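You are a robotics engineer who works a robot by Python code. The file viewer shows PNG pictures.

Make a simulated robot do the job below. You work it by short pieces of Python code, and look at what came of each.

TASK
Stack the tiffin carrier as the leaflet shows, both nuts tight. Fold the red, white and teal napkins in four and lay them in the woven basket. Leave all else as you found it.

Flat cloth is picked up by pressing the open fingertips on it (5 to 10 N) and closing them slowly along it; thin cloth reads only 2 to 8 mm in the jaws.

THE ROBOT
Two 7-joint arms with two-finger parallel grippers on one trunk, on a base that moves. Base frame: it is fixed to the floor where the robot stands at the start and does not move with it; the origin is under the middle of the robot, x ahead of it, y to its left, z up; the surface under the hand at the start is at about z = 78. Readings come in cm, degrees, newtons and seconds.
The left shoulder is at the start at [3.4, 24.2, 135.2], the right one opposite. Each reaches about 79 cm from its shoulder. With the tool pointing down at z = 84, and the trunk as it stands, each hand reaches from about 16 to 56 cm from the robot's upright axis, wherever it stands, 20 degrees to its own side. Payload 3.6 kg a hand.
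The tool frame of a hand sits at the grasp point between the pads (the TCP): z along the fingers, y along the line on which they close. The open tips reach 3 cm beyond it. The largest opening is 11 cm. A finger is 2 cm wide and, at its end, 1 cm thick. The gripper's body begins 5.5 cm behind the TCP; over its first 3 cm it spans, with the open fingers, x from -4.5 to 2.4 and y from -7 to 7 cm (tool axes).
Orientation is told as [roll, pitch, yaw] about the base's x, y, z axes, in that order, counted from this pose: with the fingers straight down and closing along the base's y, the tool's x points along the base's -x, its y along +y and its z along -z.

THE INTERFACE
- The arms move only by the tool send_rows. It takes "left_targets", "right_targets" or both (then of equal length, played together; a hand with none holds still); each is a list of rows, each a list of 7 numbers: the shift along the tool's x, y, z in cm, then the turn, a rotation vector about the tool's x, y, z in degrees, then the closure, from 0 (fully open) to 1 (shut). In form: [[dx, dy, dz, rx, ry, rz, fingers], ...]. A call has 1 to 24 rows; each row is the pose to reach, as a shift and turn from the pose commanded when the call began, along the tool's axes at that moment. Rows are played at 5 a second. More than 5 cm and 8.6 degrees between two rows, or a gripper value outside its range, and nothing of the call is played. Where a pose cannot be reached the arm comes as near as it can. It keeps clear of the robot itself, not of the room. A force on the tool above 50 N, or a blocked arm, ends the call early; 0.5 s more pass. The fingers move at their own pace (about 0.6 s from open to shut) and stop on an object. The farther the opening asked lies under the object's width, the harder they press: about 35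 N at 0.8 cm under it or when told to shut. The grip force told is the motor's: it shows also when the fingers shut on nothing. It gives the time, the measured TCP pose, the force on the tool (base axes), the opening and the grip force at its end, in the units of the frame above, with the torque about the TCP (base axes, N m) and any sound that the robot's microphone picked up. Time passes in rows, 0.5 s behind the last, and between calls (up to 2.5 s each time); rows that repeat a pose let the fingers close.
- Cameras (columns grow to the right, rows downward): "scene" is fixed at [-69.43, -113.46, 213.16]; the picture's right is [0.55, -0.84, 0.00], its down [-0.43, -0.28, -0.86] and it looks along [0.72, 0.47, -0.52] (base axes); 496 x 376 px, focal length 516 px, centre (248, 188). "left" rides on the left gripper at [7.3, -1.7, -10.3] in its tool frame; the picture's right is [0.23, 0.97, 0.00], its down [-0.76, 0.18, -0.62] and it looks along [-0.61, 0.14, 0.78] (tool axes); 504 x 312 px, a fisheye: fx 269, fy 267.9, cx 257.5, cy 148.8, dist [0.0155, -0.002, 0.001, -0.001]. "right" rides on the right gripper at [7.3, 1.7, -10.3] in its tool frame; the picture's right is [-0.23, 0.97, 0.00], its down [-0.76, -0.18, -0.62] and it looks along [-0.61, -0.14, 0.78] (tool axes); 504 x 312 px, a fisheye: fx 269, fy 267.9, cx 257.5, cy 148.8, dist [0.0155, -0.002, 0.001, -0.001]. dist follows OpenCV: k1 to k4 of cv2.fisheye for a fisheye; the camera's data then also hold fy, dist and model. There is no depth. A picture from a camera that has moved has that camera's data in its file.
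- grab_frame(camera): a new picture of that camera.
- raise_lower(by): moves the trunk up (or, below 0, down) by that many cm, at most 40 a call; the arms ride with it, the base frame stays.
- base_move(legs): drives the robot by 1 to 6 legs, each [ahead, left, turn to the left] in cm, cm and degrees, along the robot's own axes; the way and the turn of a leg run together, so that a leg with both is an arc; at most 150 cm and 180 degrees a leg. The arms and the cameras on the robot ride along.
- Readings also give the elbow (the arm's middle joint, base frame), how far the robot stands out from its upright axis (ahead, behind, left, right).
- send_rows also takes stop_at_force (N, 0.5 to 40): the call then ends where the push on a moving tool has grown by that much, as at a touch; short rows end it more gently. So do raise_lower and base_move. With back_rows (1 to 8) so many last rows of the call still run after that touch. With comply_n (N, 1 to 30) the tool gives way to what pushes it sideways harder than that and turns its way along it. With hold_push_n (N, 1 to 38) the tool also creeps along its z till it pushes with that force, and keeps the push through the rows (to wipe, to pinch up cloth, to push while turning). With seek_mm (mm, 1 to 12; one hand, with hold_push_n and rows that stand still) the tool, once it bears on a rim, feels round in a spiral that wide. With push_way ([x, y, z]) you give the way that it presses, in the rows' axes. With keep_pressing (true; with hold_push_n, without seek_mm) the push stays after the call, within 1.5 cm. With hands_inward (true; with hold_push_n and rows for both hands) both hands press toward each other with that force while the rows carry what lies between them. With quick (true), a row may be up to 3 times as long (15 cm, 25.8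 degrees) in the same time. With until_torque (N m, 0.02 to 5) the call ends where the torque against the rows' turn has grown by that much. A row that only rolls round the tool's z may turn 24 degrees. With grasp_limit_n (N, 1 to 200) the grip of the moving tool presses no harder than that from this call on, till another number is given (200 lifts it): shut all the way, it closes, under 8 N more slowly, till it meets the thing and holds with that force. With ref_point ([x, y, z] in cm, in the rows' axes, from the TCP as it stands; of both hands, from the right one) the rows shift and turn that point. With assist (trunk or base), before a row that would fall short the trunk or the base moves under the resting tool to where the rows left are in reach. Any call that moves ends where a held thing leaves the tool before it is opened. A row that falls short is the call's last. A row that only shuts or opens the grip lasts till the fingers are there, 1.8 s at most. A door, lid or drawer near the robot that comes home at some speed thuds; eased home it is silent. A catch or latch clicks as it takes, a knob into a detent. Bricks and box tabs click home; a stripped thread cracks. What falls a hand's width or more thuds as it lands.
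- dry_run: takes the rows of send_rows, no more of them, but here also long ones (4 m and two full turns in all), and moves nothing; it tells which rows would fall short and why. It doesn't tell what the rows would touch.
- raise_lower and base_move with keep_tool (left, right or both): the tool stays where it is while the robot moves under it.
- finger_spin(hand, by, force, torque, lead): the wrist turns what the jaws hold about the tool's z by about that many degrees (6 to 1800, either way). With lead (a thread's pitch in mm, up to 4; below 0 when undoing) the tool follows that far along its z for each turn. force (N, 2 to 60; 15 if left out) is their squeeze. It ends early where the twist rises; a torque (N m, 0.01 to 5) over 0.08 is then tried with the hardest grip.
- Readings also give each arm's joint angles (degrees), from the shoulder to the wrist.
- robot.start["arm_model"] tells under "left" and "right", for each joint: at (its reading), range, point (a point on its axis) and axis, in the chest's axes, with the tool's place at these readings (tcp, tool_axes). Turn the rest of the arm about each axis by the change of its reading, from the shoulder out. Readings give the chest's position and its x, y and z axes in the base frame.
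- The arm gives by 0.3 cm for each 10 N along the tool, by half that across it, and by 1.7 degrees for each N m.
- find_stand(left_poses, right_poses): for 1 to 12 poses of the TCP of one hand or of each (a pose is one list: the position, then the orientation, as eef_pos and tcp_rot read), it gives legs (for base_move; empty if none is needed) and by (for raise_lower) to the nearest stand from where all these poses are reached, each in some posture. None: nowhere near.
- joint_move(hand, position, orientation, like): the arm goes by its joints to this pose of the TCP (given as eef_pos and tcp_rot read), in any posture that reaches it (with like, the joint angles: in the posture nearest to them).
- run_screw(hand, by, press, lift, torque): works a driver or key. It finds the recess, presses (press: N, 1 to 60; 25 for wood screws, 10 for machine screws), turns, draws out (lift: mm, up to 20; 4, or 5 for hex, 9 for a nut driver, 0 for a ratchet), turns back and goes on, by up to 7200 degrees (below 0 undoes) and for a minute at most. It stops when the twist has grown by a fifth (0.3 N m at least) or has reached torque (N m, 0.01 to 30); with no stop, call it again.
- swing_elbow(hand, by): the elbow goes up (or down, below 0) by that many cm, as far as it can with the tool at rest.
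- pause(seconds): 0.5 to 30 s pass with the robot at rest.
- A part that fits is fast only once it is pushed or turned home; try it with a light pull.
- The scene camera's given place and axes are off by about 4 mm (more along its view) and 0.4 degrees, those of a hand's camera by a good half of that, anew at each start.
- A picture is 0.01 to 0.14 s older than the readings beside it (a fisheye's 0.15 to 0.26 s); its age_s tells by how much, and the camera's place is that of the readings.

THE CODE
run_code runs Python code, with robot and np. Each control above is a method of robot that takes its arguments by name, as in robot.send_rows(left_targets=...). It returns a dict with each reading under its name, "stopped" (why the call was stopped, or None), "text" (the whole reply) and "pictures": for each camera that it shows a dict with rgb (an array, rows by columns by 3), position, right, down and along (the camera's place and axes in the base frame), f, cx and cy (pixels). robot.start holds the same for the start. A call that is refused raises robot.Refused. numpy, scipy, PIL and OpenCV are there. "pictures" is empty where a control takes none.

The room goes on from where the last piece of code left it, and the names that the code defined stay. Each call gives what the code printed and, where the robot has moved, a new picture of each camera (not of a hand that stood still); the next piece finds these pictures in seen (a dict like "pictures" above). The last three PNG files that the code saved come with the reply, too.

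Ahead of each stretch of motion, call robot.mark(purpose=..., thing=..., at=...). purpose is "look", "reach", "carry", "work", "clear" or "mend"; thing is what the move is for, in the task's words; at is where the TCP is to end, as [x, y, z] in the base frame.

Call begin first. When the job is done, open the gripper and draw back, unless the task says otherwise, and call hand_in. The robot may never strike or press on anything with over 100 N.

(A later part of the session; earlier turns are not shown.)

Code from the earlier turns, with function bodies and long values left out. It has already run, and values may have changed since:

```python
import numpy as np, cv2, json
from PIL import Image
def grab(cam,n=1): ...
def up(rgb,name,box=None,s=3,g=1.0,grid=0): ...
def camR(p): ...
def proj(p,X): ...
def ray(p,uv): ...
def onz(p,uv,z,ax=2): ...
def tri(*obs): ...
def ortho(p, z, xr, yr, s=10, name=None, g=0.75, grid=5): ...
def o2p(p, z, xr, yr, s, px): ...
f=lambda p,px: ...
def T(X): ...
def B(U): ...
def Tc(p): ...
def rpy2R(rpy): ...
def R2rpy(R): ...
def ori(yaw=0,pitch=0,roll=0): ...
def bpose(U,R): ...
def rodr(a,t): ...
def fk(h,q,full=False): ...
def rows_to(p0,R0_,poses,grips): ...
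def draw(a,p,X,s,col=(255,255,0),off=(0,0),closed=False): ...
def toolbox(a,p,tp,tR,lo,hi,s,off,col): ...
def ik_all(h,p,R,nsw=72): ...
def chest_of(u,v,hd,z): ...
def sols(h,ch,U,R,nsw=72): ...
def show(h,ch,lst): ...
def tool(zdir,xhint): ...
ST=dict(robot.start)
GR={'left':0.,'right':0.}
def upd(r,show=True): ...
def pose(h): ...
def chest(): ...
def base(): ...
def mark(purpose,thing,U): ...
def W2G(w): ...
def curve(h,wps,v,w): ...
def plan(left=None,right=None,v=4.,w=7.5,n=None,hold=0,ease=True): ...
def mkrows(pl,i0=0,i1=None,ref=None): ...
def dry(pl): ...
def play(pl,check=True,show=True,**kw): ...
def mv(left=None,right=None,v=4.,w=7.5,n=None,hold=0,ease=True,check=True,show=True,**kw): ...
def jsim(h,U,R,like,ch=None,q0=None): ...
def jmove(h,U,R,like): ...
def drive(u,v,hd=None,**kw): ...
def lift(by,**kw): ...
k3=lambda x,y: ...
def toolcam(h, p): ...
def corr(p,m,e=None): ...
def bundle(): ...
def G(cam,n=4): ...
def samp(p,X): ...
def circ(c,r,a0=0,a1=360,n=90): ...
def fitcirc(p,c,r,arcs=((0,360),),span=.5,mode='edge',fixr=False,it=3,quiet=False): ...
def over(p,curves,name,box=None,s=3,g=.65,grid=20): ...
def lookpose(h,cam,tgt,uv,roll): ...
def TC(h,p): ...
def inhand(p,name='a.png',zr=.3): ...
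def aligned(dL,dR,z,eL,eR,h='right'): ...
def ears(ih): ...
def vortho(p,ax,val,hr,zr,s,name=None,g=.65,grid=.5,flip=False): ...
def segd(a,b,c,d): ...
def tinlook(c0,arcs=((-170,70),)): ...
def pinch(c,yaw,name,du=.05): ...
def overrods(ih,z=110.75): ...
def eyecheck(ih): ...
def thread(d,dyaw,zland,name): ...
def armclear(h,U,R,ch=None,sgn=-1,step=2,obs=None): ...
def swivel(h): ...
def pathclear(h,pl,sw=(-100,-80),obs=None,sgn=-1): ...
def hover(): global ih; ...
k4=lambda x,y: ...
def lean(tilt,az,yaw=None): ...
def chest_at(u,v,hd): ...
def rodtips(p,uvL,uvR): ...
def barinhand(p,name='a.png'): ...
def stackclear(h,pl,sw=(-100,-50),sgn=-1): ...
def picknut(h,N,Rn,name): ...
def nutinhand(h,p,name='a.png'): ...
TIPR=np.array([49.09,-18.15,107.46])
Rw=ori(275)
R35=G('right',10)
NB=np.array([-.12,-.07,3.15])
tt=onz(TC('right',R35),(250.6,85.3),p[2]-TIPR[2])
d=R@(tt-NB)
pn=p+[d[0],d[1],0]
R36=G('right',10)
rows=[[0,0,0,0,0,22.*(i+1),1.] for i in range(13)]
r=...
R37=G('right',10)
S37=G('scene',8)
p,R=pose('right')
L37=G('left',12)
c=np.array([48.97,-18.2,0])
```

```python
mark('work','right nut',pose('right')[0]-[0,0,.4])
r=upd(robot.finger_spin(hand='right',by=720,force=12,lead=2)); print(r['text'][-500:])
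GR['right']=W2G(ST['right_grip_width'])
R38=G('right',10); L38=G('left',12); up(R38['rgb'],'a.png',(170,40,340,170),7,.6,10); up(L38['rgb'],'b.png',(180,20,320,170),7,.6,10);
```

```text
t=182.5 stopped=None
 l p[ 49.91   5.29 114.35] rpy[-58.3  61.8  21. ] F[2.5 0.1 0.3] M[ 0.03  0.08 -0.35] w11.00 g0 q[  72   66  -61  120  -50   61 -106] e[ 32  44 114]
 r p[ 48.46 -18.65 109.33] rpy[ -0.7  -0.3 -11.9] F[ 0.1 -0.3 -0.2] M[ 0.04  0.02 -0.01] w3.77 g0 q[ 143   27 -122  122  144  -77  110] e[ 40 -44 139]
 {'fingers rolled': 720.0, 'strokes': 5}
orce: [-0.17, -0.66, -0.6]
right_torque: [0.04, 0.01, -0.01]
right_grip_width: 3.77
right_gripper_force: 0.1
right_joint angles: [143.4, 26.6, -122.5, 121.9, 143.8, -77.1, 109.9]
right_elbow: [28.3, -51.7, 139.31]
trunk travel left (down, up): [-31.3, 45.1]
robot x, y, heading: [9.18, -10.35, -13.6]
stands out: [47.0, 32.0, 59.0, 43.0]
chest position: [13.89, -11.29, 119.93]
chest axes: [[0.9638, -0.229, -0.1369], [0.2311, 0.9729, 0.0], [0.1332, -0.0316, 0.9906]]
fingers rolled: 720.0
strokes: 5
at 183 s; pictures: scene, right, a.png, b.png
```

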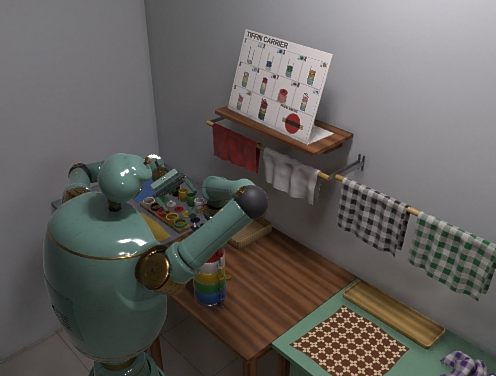

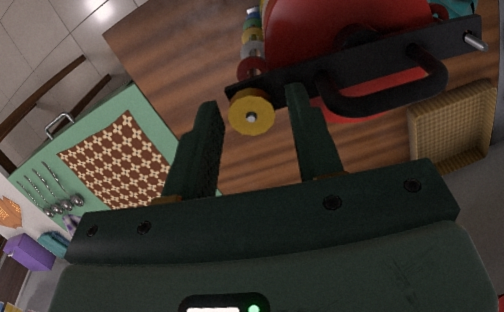

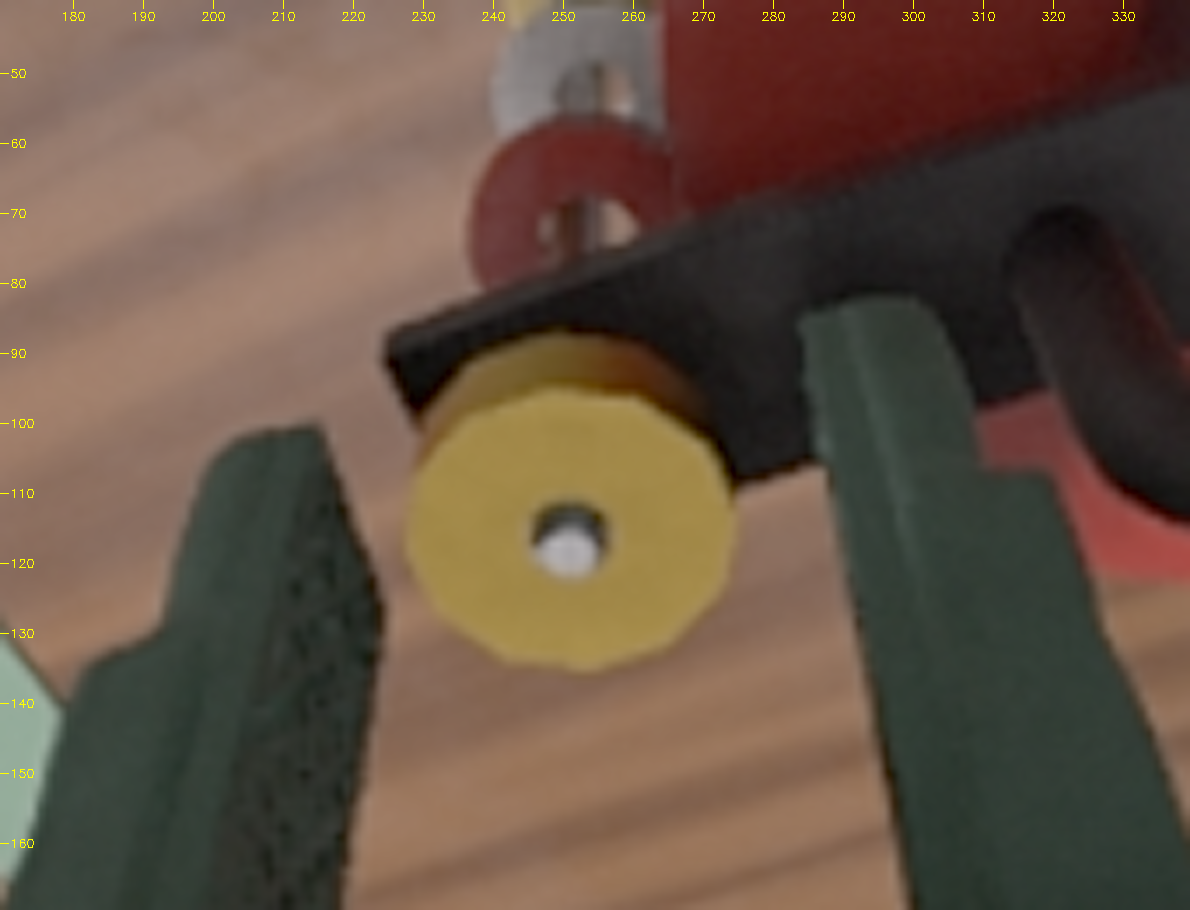

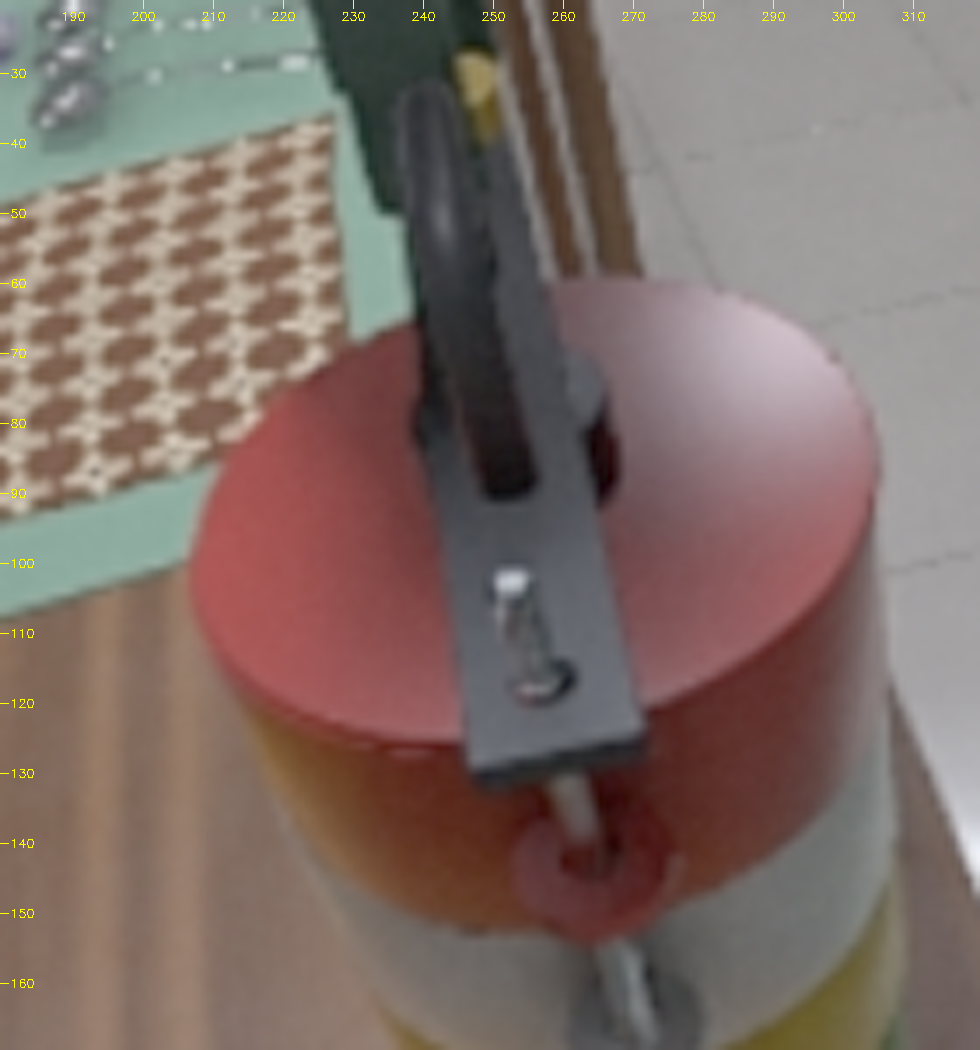

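```python
mark('work','right nut',pose('right')[0]-[0,0,.4])
r=upd(robot.finger_spin(hand='right',by=1080,force=12,lead=1.3))
GR['right']=W2G(ST['right_grip_width'])
R39=G('right',10); L39=G('left',12); up(R39['rgb'],'a.png',(170,10,504,170),4.4,.6,10); up(L39['rgb'],'b.png',(180,20,320,170),7,.6,10);
```

```text
t=230.2 stopped=it turns too hard, or the strokes slip, at about 0.42 N m
 l p[ 49.91   5.3  114.35] rpy[-58.3  61.8  20.9] F[2.6 0.1 0. ] M[-0.02  0.09 -0.36] w11.00 g0 q[  72   66  -61  120  -50   61 -106] e[ 32  44 114]
 r p[ 48.2  -18.77 108.89] rpy[-0.8  0.7 62.1] F[ 0.   0.  -0.2] M[-0.    0.02 -0.01] w3.72 g0 q[ 126   33 -104  123  140  -96   52] e[ 43 -47 132]
 {'fingers rolled': 826.0, 'strokes': 8}
at 230 s; pictures: scene, right, a.png, b.png
```

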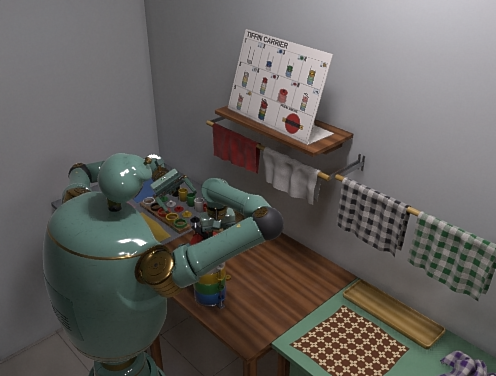

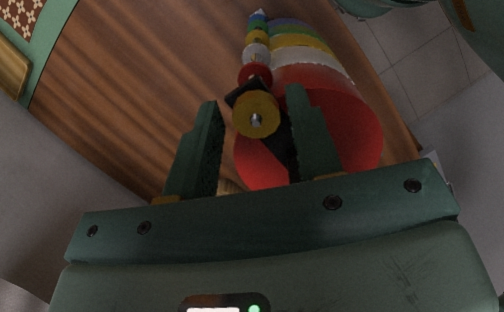

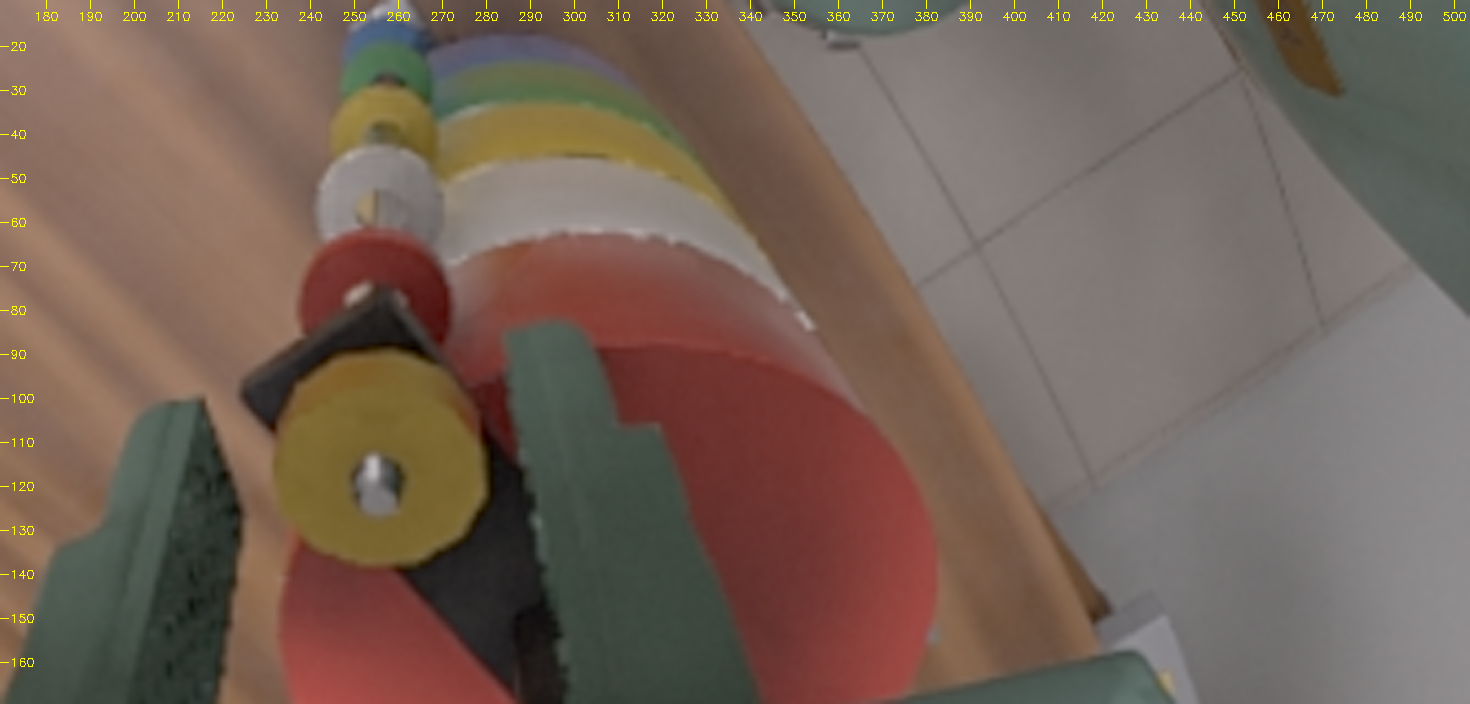

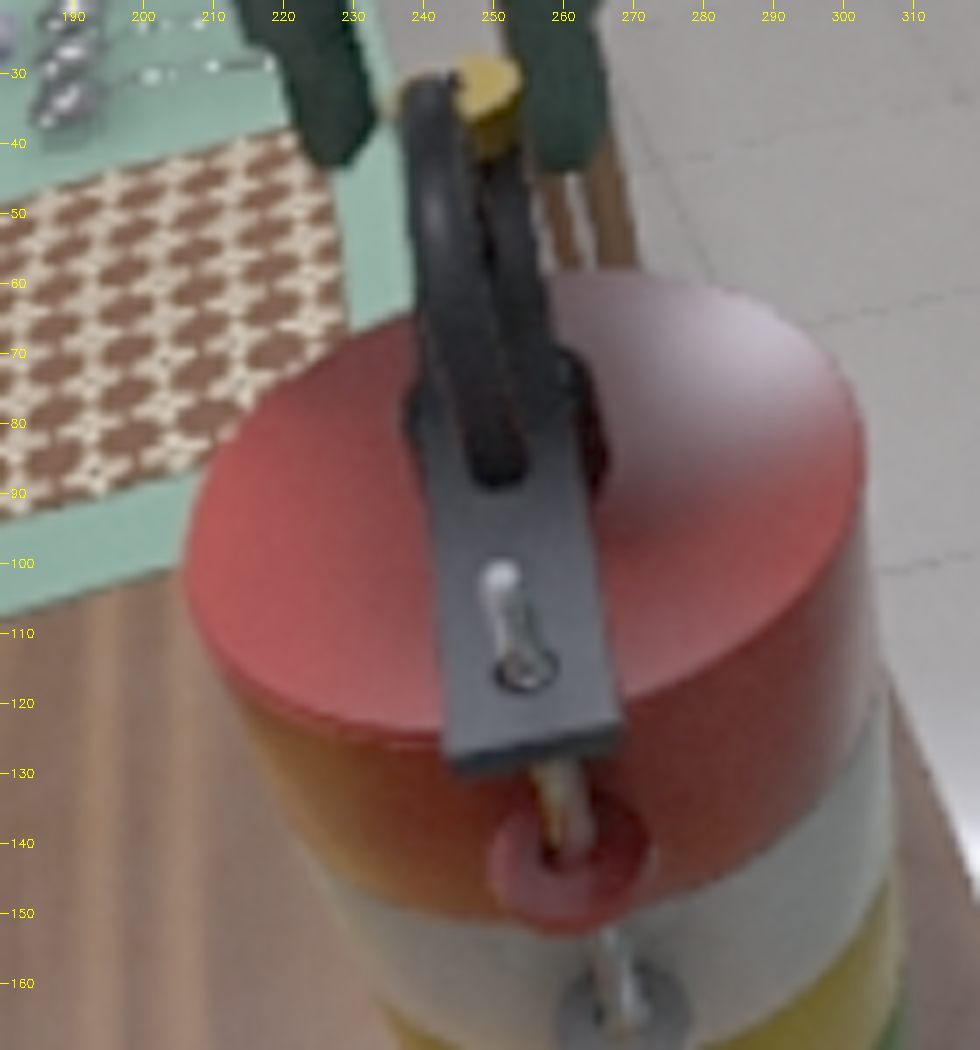

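```python
STK=np.array([49.1,-11.5]); print('swivels',swivel('left'),swivel('right'))
NL=np.array([60.07,-8.54,78.05]); RnL=lean(4.5,195,-150); print(RnL[:,2],RnL[:,0])
pL,RL0=pose('left'); print(RL0)
UhL=NL-RnL[:,2]*7+[.5,.2,0]
wl=[([56,6,112],rodr(np.array([1.,0,0]),np.radians(-40))@ori(150)),([63,-1,101],ori(190),W2G(6)),([62.4,-7,92],RnL),(UhL,None,W2G(4))]
wr=[([48.2,-18.8,114],None),([50,-32,113],ori(75)),([56,-40,106],ori(85))]
pl=plan(left=wl,right=wr,v=4,w=8.2); print(len(pl['left']))
stackclear('left',pl,(50,100),1); stackclear('left',{'left':[(NL-3*RnL[:,2],RnL,0)]},(50,100),1); stackclear('left',{'left':[(NL-3*RnL[:,2],RnL,0)]},(70,100),1)
print(dry(pl))
```

```text
swivels 76.0 -111.99999999999999
[-0.08 -0.02 -1.  ] [ 0.86  0.5  -0.08]
[[-0.44 -0.89 -0.13]
 [-0.17  0.22 -0.96]
 [ 0.88 -0.4  -0.25]]
24
  arm/wrist/body: 25.6/23.8/15.6 25.8/24.0/15.9 26.0/24.2/16.1 26.1/24.3/16.2 26.2/24.4/16.2 26.2/24.4/16.2 26.1/24.3/16.1 26.0/24.2/15.9 25.9/24.1/15.6 25.8/24.0/15.3 25.6/23.9/15.0 25.3/23.8/14.8 24.3/22.9/13.7 22.7/21.6/12.3 20.6/19.9/10.8 18.1/17.9/9.8 16.4/15.9/9.3 14.5/13.9/8.5 12.0/11.8/7.3 9.4/10.0/5.4 6.8/8.2/4.4 5.1/5.5/3.5 3.4/3.1/2.6 3.0/2.5/2.2
  arm/wrist/body: 2.1/1.6/1.4
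  arm/wrist/body: 2.4/1.6/1.4
every row is in reach
at 230 s; pictures: scene
```

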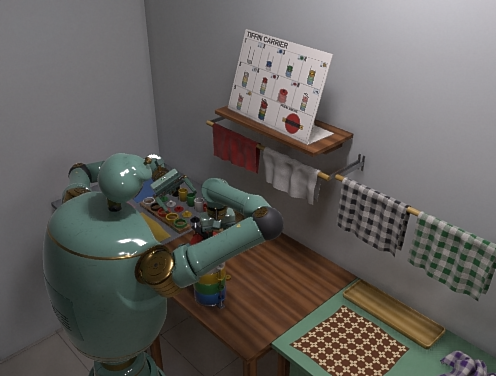

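```python
mark('reach','left nut',UhL)
GR['right']=W2G(3.7)
wl=[([56,6,112],rodr(np.array([1.,0,0]),np.radians(-40))@ori(150)),([63,-1.5,100],ori(195),W2G(5))]
r=mv(left=wl,right=wr,v=4,w=8.2)
sw=swivel('left'); print('swivel',sw)
if sw>=55:
    r=mv(left=[([62.4,-7,91.5],RnL),(UhL,None,W2G(4))],v=3.5); print('swivel',swivel('left'))
    L40=G('left',10); cn,rn=fitcirc(L40,NL+[0,0,1.3],1.3,arcs=((110,290),),span=.9); ch_,rh_=fitcirc(L40,cn,.3,span=.2)
    over(L40,[circ(cn,rn),circ(cn-[0,0,1.],rn),circ(ch_,rh_)],'a.png',(190,20,330,130),8);
```

```text
t=234.8 stopped=None
 l p[ 62.99  -1.56 100.06] rpy[  -0.1    0.3 -164.9] F[0.2 0.  0.6] M[-0.02  0.01  0.  ] w4.98 g0 q[ 107   17 -105   84 -109   95   52] e[ 48  23 124]
 r p[ 55.99 -40.   106.02] rpy[ 0.1  0.4 84.8] F[-0.1  0.1 -0.2] M[-0.01 -0.01  0.  ] w3.72 g0 q[ 114   64 -100  110  135 -112   -2] e[ 34 -59 124]
 {"left joints allow a turn about the tool's z of": [220.0, -140.0], "right joints allow a turn about the tool's z of": [190.0, -200.0]}
swivel 108.0
t=237.1 stopped=None
 l p[61.1  -8.15 85.02] rpy[  -1.1   -4.4 -150.1] F[0.1 0.  0.3] M[-0.01  0.01 -0.01] w4.18 g0 q[  88    4 -106   68 -113   85   70] e[ 49  16 114]
 r p[ 55.98 -40.03 106.01] rpy[ 0.1  0.4 84.8] F[-0.2 -0.  -0.1] M[ 0.01 -0.02 -0.02] w3.72 g0 q[ 114   64 -100  110  135 -112   -2] e[ 34 -59 124]
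 {"left joints allow a turn about the tool's z of": [240.0, -120.0]}
swivel 102.00000000000001
  circle [60.72 -8.85 79.35] r 1.272 inl 45/45
  circle [60.73 -8.85 79.35] r 0.262 inl 90/90
at 237 s; pictures: scene, right, left, a.png
```

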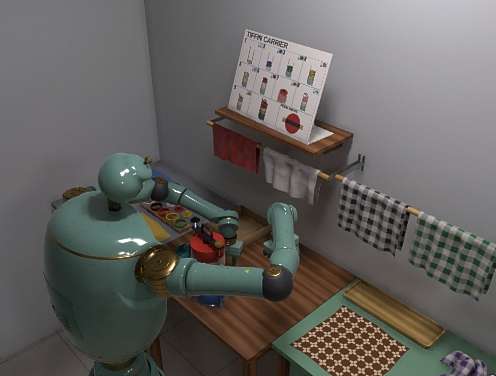

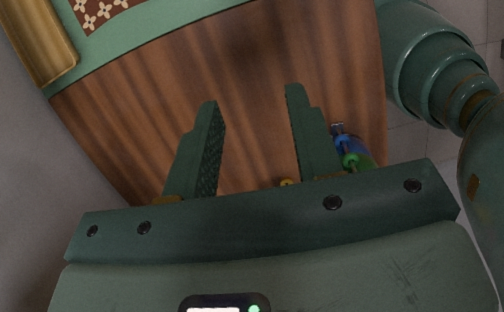

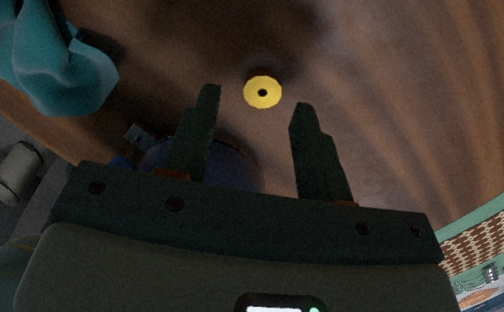

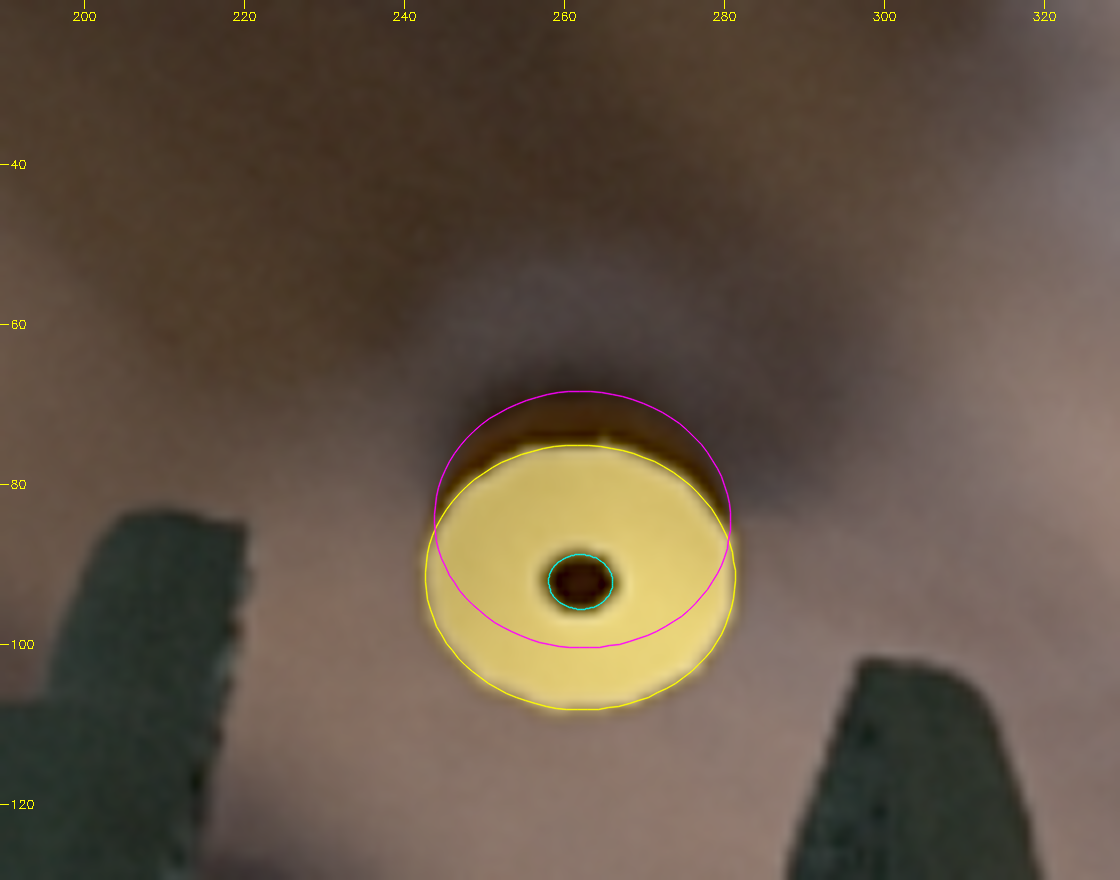

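```python
N=np.array([60.5,-8.93,78.0]); U=N-3.0*RnL[:,2]; mark('reach','left nut',U+[0,0,.15])
r=play(plan(left=[(U-1.2*RnL[:,2],RnL),(U+[0,0,-.9],RnL)],n=8,ease=False),check=False,stop_at_force=3)
p,R=pose('left'); ztab=(p+R@[1,0,3])[2]; print('table',ztab)
L41=G('left',8); c,_=fitcirc(L41,[N[0],N[1],ztab+1.0],.28,span=.35,fixr=True); 
U=np.array([c[0],c[1],ztab])-3.15*RnL[:,2]; print(U,p)
assert np.linalg.norm(U-p)<.7
r=mv(left=[(U,RnL),(None,None,1.)],n=3,hold=1,ease=False,check=False)
L42=G('left',8); NT=nutinhand('left',L42)
```

```text
t=239.6 stopped=stopped in row 8 (left hand): the force on the tool changed by as much as was asked; the commanded pose now lies on the row's line, as far along as the tool got
 l p[60.75 -8.97 81.18] rpy[  -1.    -4.3 -150.1] F[-0.   0.1  0.1] M[-0.02 -0.   -0.01] w4.18 g0 q[  83    1 -107   62 -114   82   69] e[ 48  14 111]
 r p[ 55.95 -40.02 106.02] rpy[ 0.1  0.4 84.8] F[ 0.2 -0.1  0. ] M[ 0.01  0.05 -0.01] w3.72 g0 q[ 114   64 -100  110  135 -112   -2] e[ 34 -59 124]
 {"left joints allow a turn about the tool's z of": [240.0, -110.0], 'stopped in row 8 (left hand)': "the force on the tool changed by as much as was asked; the commanded pose now lies on the row's line, as far along as the tool got"}
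table 78.11392150097576
  circle [60.4  -9.01 79.11] r 0.280 inl 90/90
[60.63 -8.95 81.25] [60.75 -8.97 81.18]
t=241.1 stopped=None
 l p[60.61 -8.89 81.21] rpy[  -1.6   -4.5 -149.5] F[0.1 0.3 0.3] M[-0.06  0.02 -0.01] w2.33 g35 q[  83    1 -107   62 -114   82   70] e[ 48  14 111]
 r p[ 55.98 -40.03 106.01] rpy[ 0.1  0.4 84.8] F[ 0.3 -0.2  0. ] M[0.02 0.04 0.  ] w3.72 g0 q[ 114   64 -100  110  135 -112   -2] e[ 34 -59 124]
 {"left joints allow a turn about the tool's z of": [240.0, -110.0]}
  circle [-0.04  0.05  2.3 ] r 0.300 inl 87/90
  circle [0.04 0.07 2.3 ] r 1.300 inl 25/25
at 241 s; pictures: scene, left, a.png
```

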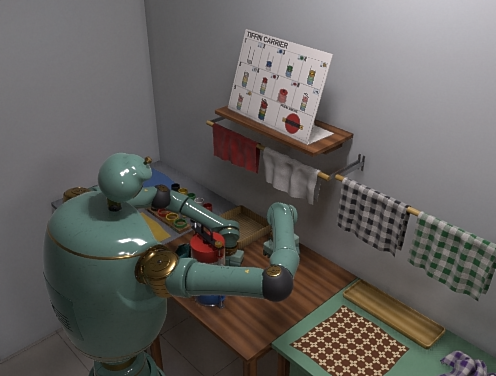

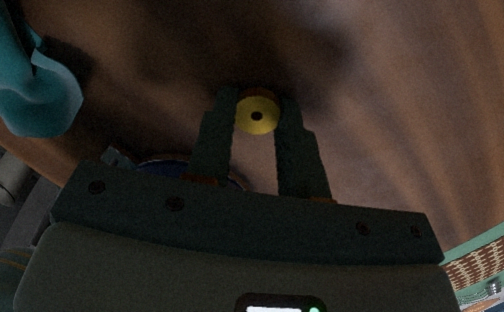

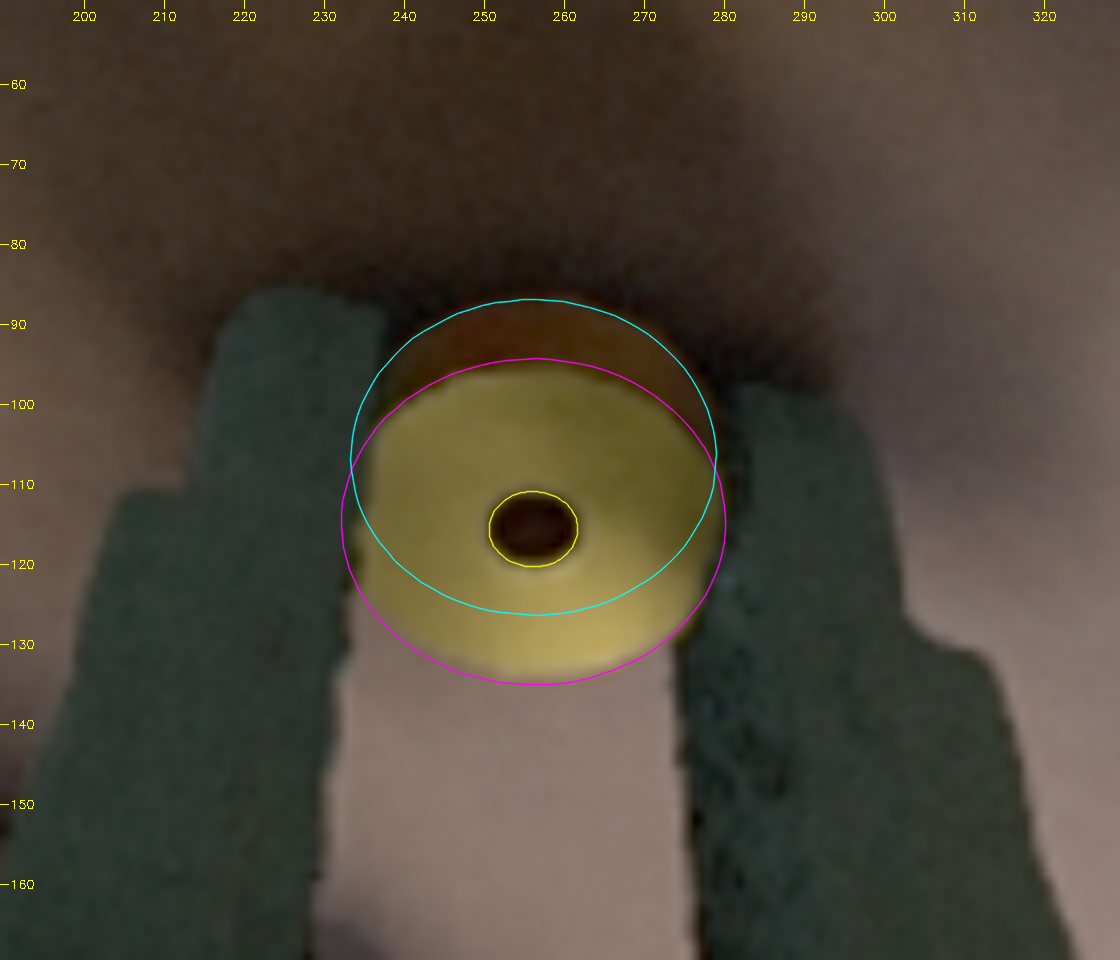

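```python
p,R=pose('left'); Rw=ori(-85); NBL=np.array([.1,.04,3.2])
mark('carry','left nut',[49.9,-4.3,114.2])
r=mv(left=[(p+[1,.3,5],None),([62.5,-5,101],ori(-125)),([59,-4.3,112.5],ori(-95)),([54.5,-4.3,114.2],Rw)],v=4,w=8.2)
L43=G('left',10)
r=mv(left=[([49.9,-4.3,114.2],Rw)],n=3,check=False)
L44=G('left',10)
a=up(L43['rgb'],'a.png',(150,30,350,130),7,.6,10); b=up(L44['rgb'],'a.png',(150,30,350,130),7,.6,10); Image.fromarray(np.vstack([a,b])).save('a.png')
```

```text
t=243.8 stopped=None
 l p[ 54.55  -4.13 114.23] rpy[  0.    0.  -85.2] F[ 0.7 -0.2 -0.4] M[ 0.01  0.08 -0.01] w2.33 g35 q[ 118   19  -90   98 -108  115  136] e[ 47  24 130]
 r p[ 55.99 -40.02 105.99] rpy[ 0.1  0.4 84.8] F[ 0.1 -0.1  0.1] M[ 0.01  0.02 -0.01] w3.72 g0 q[ 114   64 -100  110  135 -112   -2] e[ 34 -59 124]
 {"left joints allow a turn about the tool's z of": [310.0, -60.0]}
t=244.7 stopped=None
 l p[ 49.83  -4.26 114.21] rpy[ -0.2  -0.3 -85.3] F[ 0.  -0.2 -0.2] M[0.01 0.   0.  ] w2.33 g35 q[ 118   20  -87  108 -107  115  145] e[ 46  24 130]
 r p[ 55.95 -40.04 106.02] rpy[ 0.1  0.4 84.8] F[ 0.  -0.2  0. ] M[ 0.02  0.01 -0.01] w3.72 g0 q[ 114   64 -100  110  135 -112   -2] e[ 34 -59 124]
 {"left joints allow a turn about the tool's z of": [320.0, -50.0]}
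at 245 s; pictures: scene, left, a.png
```

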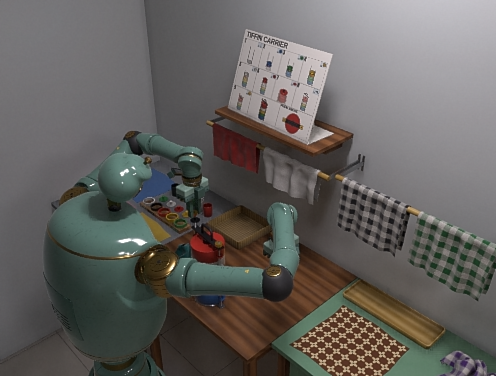

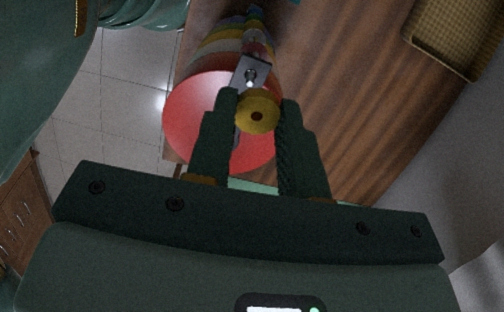

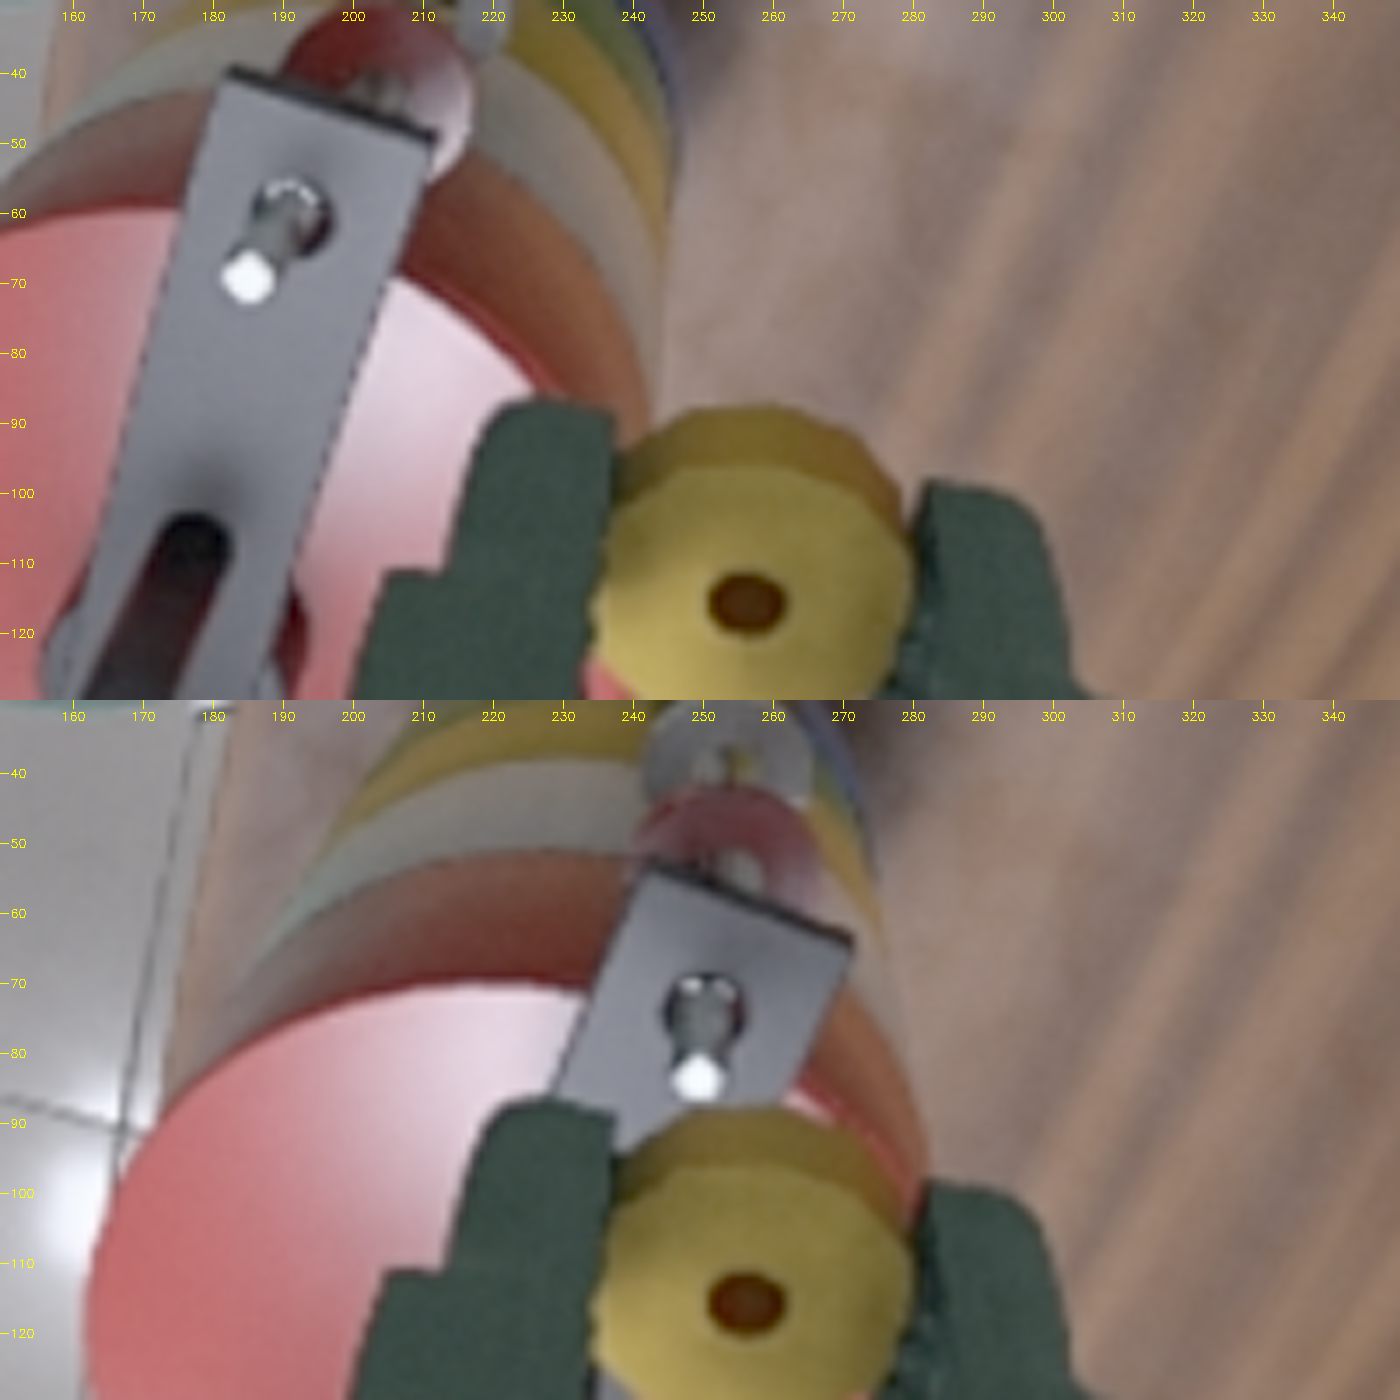

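```python
print(tri((L43,(185,69)),(L44,(249.4,83.8))))
for P_ in(L43,L44):
    c,r_=fitcirc(P_,[49.0,-11.4,103.4],5.97,arcs=((110,230),(20,65)),span=.8); k=5.97/r_; print('  lid',P_['position']+(c-P_['position'])*k)
p,R=pose('left')
for z in(107.4,107.7,108.0): print(z,onz(L44,(249.4,83.8),z),p+R@NBL)
```

```text
(array([ 49.57,  -5.  , 106.67]), [[-0.0, 0.1], [0.0, -0.1]])
  circle [ 49.14 -11.67 103.4 ] r 5.943 inl 30/42
  lid [ 49.12 -11.73 103.31]
  circle [ 48.84 -11.72 103.4 ] r 5.978 inl 28/42
  lid [ 48.83 -11.7  103.43]
107.4 [ 49.49  -4.67 107.4 ] [ 49.86  -4.17 111.01]
107.7 [ 49.46  -4.54 107.7 ] [ 49.86  -4.17 111.01]
108.0 [ 49.43  -4.4  108.  ] [ 49.86  -4.17 111.01]
at 245 s; pictures: none, as the robot has not moved
```

```python
r=robot.grab_frame(camera='left'); print(r['pictures']['left'].get('age_s'),r.keys())
L45=G('left',10); print(L45['position'],L44['position'])
a=up(L44['rgb'],'a.png',(200,50,300,130),7,.6,10); b=up(L45['rgb'],'a.png',(200,50,300,130),7,.6,10); Image.fromarray(np.hstack([a,b])).save('a.png')
c,r_=fitcirc(L45,[49.0,-11.4,103.4],5.97,arcs=((110,230),(20,65)),span=.8)
```

```text
0.218 dict_keys(['stopped', 'text', 'taken', 'pictures'])
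[ 47.61   3.01 124.39] [ 47.61   3.01 124.39]
  circle [ 48.67 -11.71 103.4 ] r 5.843 inl 25/42
at 245 s; pictures: a.png
```

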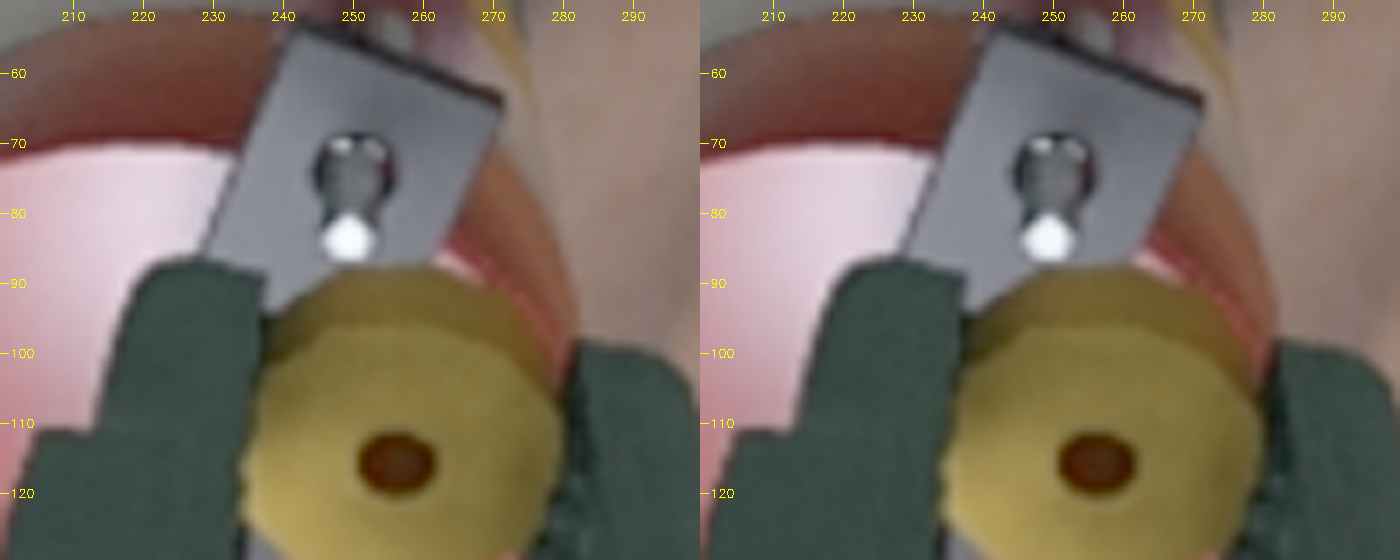

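```python
r=upd(robot.pause(seconds=.5))
L45=G('left',10)
def blob(p,uv,rad=6,thr=.75):
    im=np.asarray(p['rgb']).mean(2); u0,v0=int(round(uv[0])),int(round(uv[1])); w_=im[v0-rad:v0+rad+1,u0-rad:u0+rad+1]
    m=np.clip(w_-thr*w_.max(),0,None); vv,uu=np.mgrid[-rad:rad+1,-rad:rad+1]; return np.array([u0+(uu*m).sum()/m.sum(),v0+(vv*m).sum()/m.sum()])
print(blob(L44,(249.4,83.8)),blob(L45,(249.4,83.8)),onz(L43,blob(L43,(185,69)),107.75),onz(L45,blob(L45,(249.4,83.8)),107.75))
p,R=pose('left'); print(p+R@NBL)
up(L45['rgb'],'a.png',(200,50,300,130),7,.6,10);
```

```text
t=245.2 stopped=None
 l p[ 49.91  -4.24 114.21] rpy[ -0.2  -0.3 -85.3] F[ 0.2  0.  -0.4] M[-0.02  0.04 -0.01] w2.33 g35 q[ 118   20  -87  107 -107  115  145] e[ 46  24 130]
 r p[ 55.98 -40.03 106.01] rpy[ 0.1  0.4 84.8] F[-0.   0.1 -0.1] M[-0.02  0.01 -0.02] w3.72 g0 q[ 114   64 -100  110  135 -112   -2] e[ 34 -59 124]
[249.31  83.74] [254.32  85.21] [ 49.75  -4.53 107.75] [ 49.88  -4.5  107.75]
[ 49.93  -4.15 111.01]
at 245 s; pictures: scene, a.png
```

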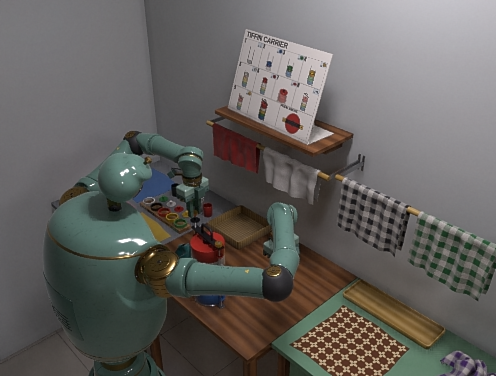

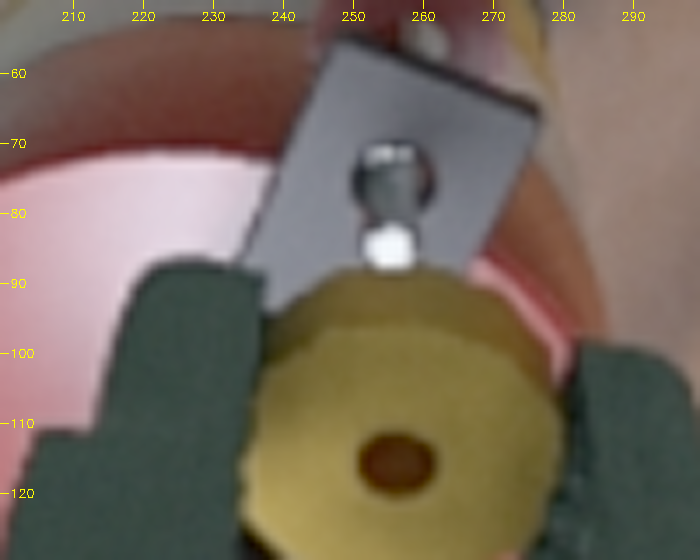

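```python
tip=onz(L45,blob(L45,(255,85)),107.75); d=tip-(p+R@NBL); print(d)
pn=p+[d[0],d[1],0]
mark('carry','left nut',[pn[0],pn[1],110.9])
r=play(plan(left=[([pn[0],pn[1],113.2],Rw),([pn[0],pn[1],109.6],Rw)],n=15,ease=False),check=False,stop_at_force=2.5)
z0=pose('left')[0][2]
mark('work','left nut',pose('left')[0]-[0,0,1])
rows=[[0,0,0,0,0,20.*(i+1),1.] for i in range(12)]
t_=robot.dry_run(left_targets=rows)['text']; print(t_)
if 'short' not in t_ and r['stopped']:
    r=upd(robot.send_rows(left_targets=rows,hold_push_n=4,until_torque=.2,ref_point=[.08,0,3.]))
    print('sank',z0-pose('left')[0][2])
L46=G('left',10); up(L46['rgb'],'a.png',(170,40,340,170),7,.6,10);
```

```text
[ 0.   -0.32 -3.26]
t=248.9 stopped=stopped in row 15 (left hand): the force on the tool changed by as much as was asked; the commanded pose now lies on the row's line, as far along as the tool got
 l p[ 49.91  -4.6  109.82] rpy[  0.1   0.1 -84.8] F[-1.3  0.7 -0.5] M[-0.01 -0.01 -0.01] w2.33 g35 q[ 113   20  -89  110 -111  111  150] e[ 47  24 128]
 r p[ 55.96 -40.01 106.02] rpy[ 0.1  0.4 84.8] F[-0.   0.2  0.1] M[-0.02  0.01 -0.01] w3.72 g0 q[ 114   64 -100  110  135 -112   -2] e[ 34 -59 124]
 {"left joints allow a turn about the tool's z of": [320.0, -50.0], 'stopped in row 15 (left hand)': "the force on the tool changed by as much as was asked; the commanded pose now lies on the row's line, as far along as the tool got"}
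every row is in reach
t=251.8 stopped=None
 l p[ 50.02  -4.37 109.7 ] rpy[ 0.  -0.2 35. ] F[1.9 3.5 4. ] M[0.09 0.05 0.01] w2.32 g35 q[ 124   19 -101  110  -96   96  -87] e[ 45  24 133]
 r p[ 55.98 -39.97 106.03] rpy[ 0.1  0.4 84.8] F[0.1 0.  0. ] M[-0.    0.01 -0.01] w3.72 g0 q[ 114   64 -100  110  135 -112   -2] e[ 34 -59 124]
 {"left joints allow a turn about the tool's z of": [80.0, -290.0]}
sank 0.11999999999999034
at 252 s; pictures: scene, left, a.png
```

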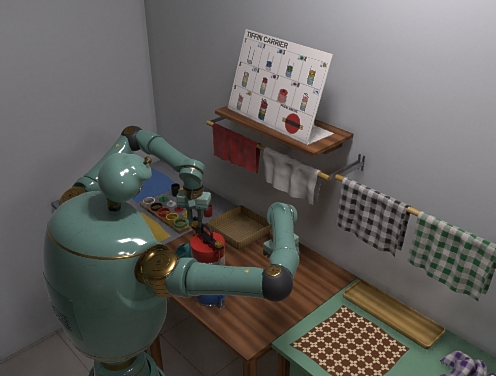

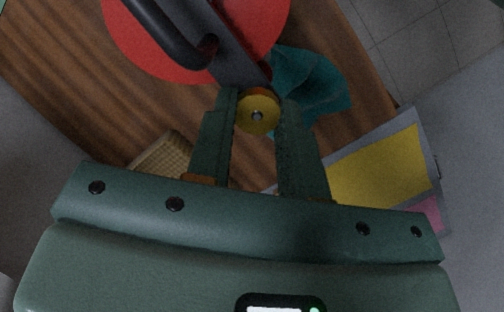

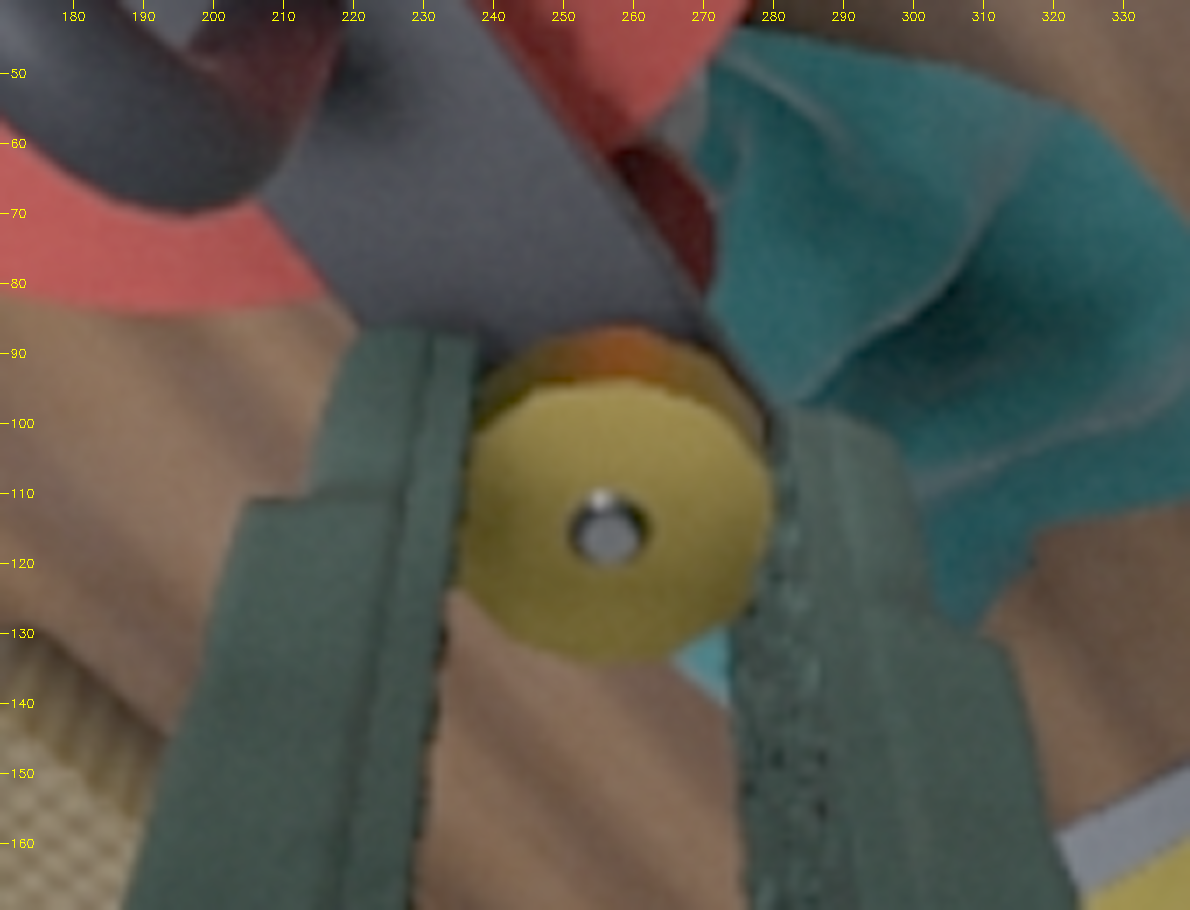

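```python
mark('work','left nut',pose('left')[0]-[0,0,.5])
r=upd(robot.finger_spin(hand='left',by=1800,force=12,lead=1.25))
GR['left']=W2G(ST['left_grip_width'])
L47=G('left',10); up(L47['rgb'],'a.png',(60,0,400,170),4.2,.6,10); S47=G('scene',8); up(S47['rgb'],'b.png',(165,205,255,320),9,.7,5);
```

```text
t=317.4 stopped=it turns too hard, or the strokes slip, at about 0.50 N m
 l p[ 49.96  -4.4  109.3 ] rpy[  -0.1    0.  -165.2] F[ 0.2  0.  -0.2] M[-0.04  0.02 -0.01] w3.72 g0 q[ 116   20  -94  110 -106  105   71] e[ 47  24 129]
 r p[ 55.98 -40.04 106.  ] rpy[ 0.1  0.4 84.8] F[ 0.2 -0.1  0.1] M[ 0.01  0.04 -0.02] w3.72 g0 q[ 114   64 -100  110  135 -112   -2] e[ 34 -59 124]
 {'fingers rolled': 1279.0, 'strokes': 11}
at 317 s; pictures: scene, left, a.png, b.png
```

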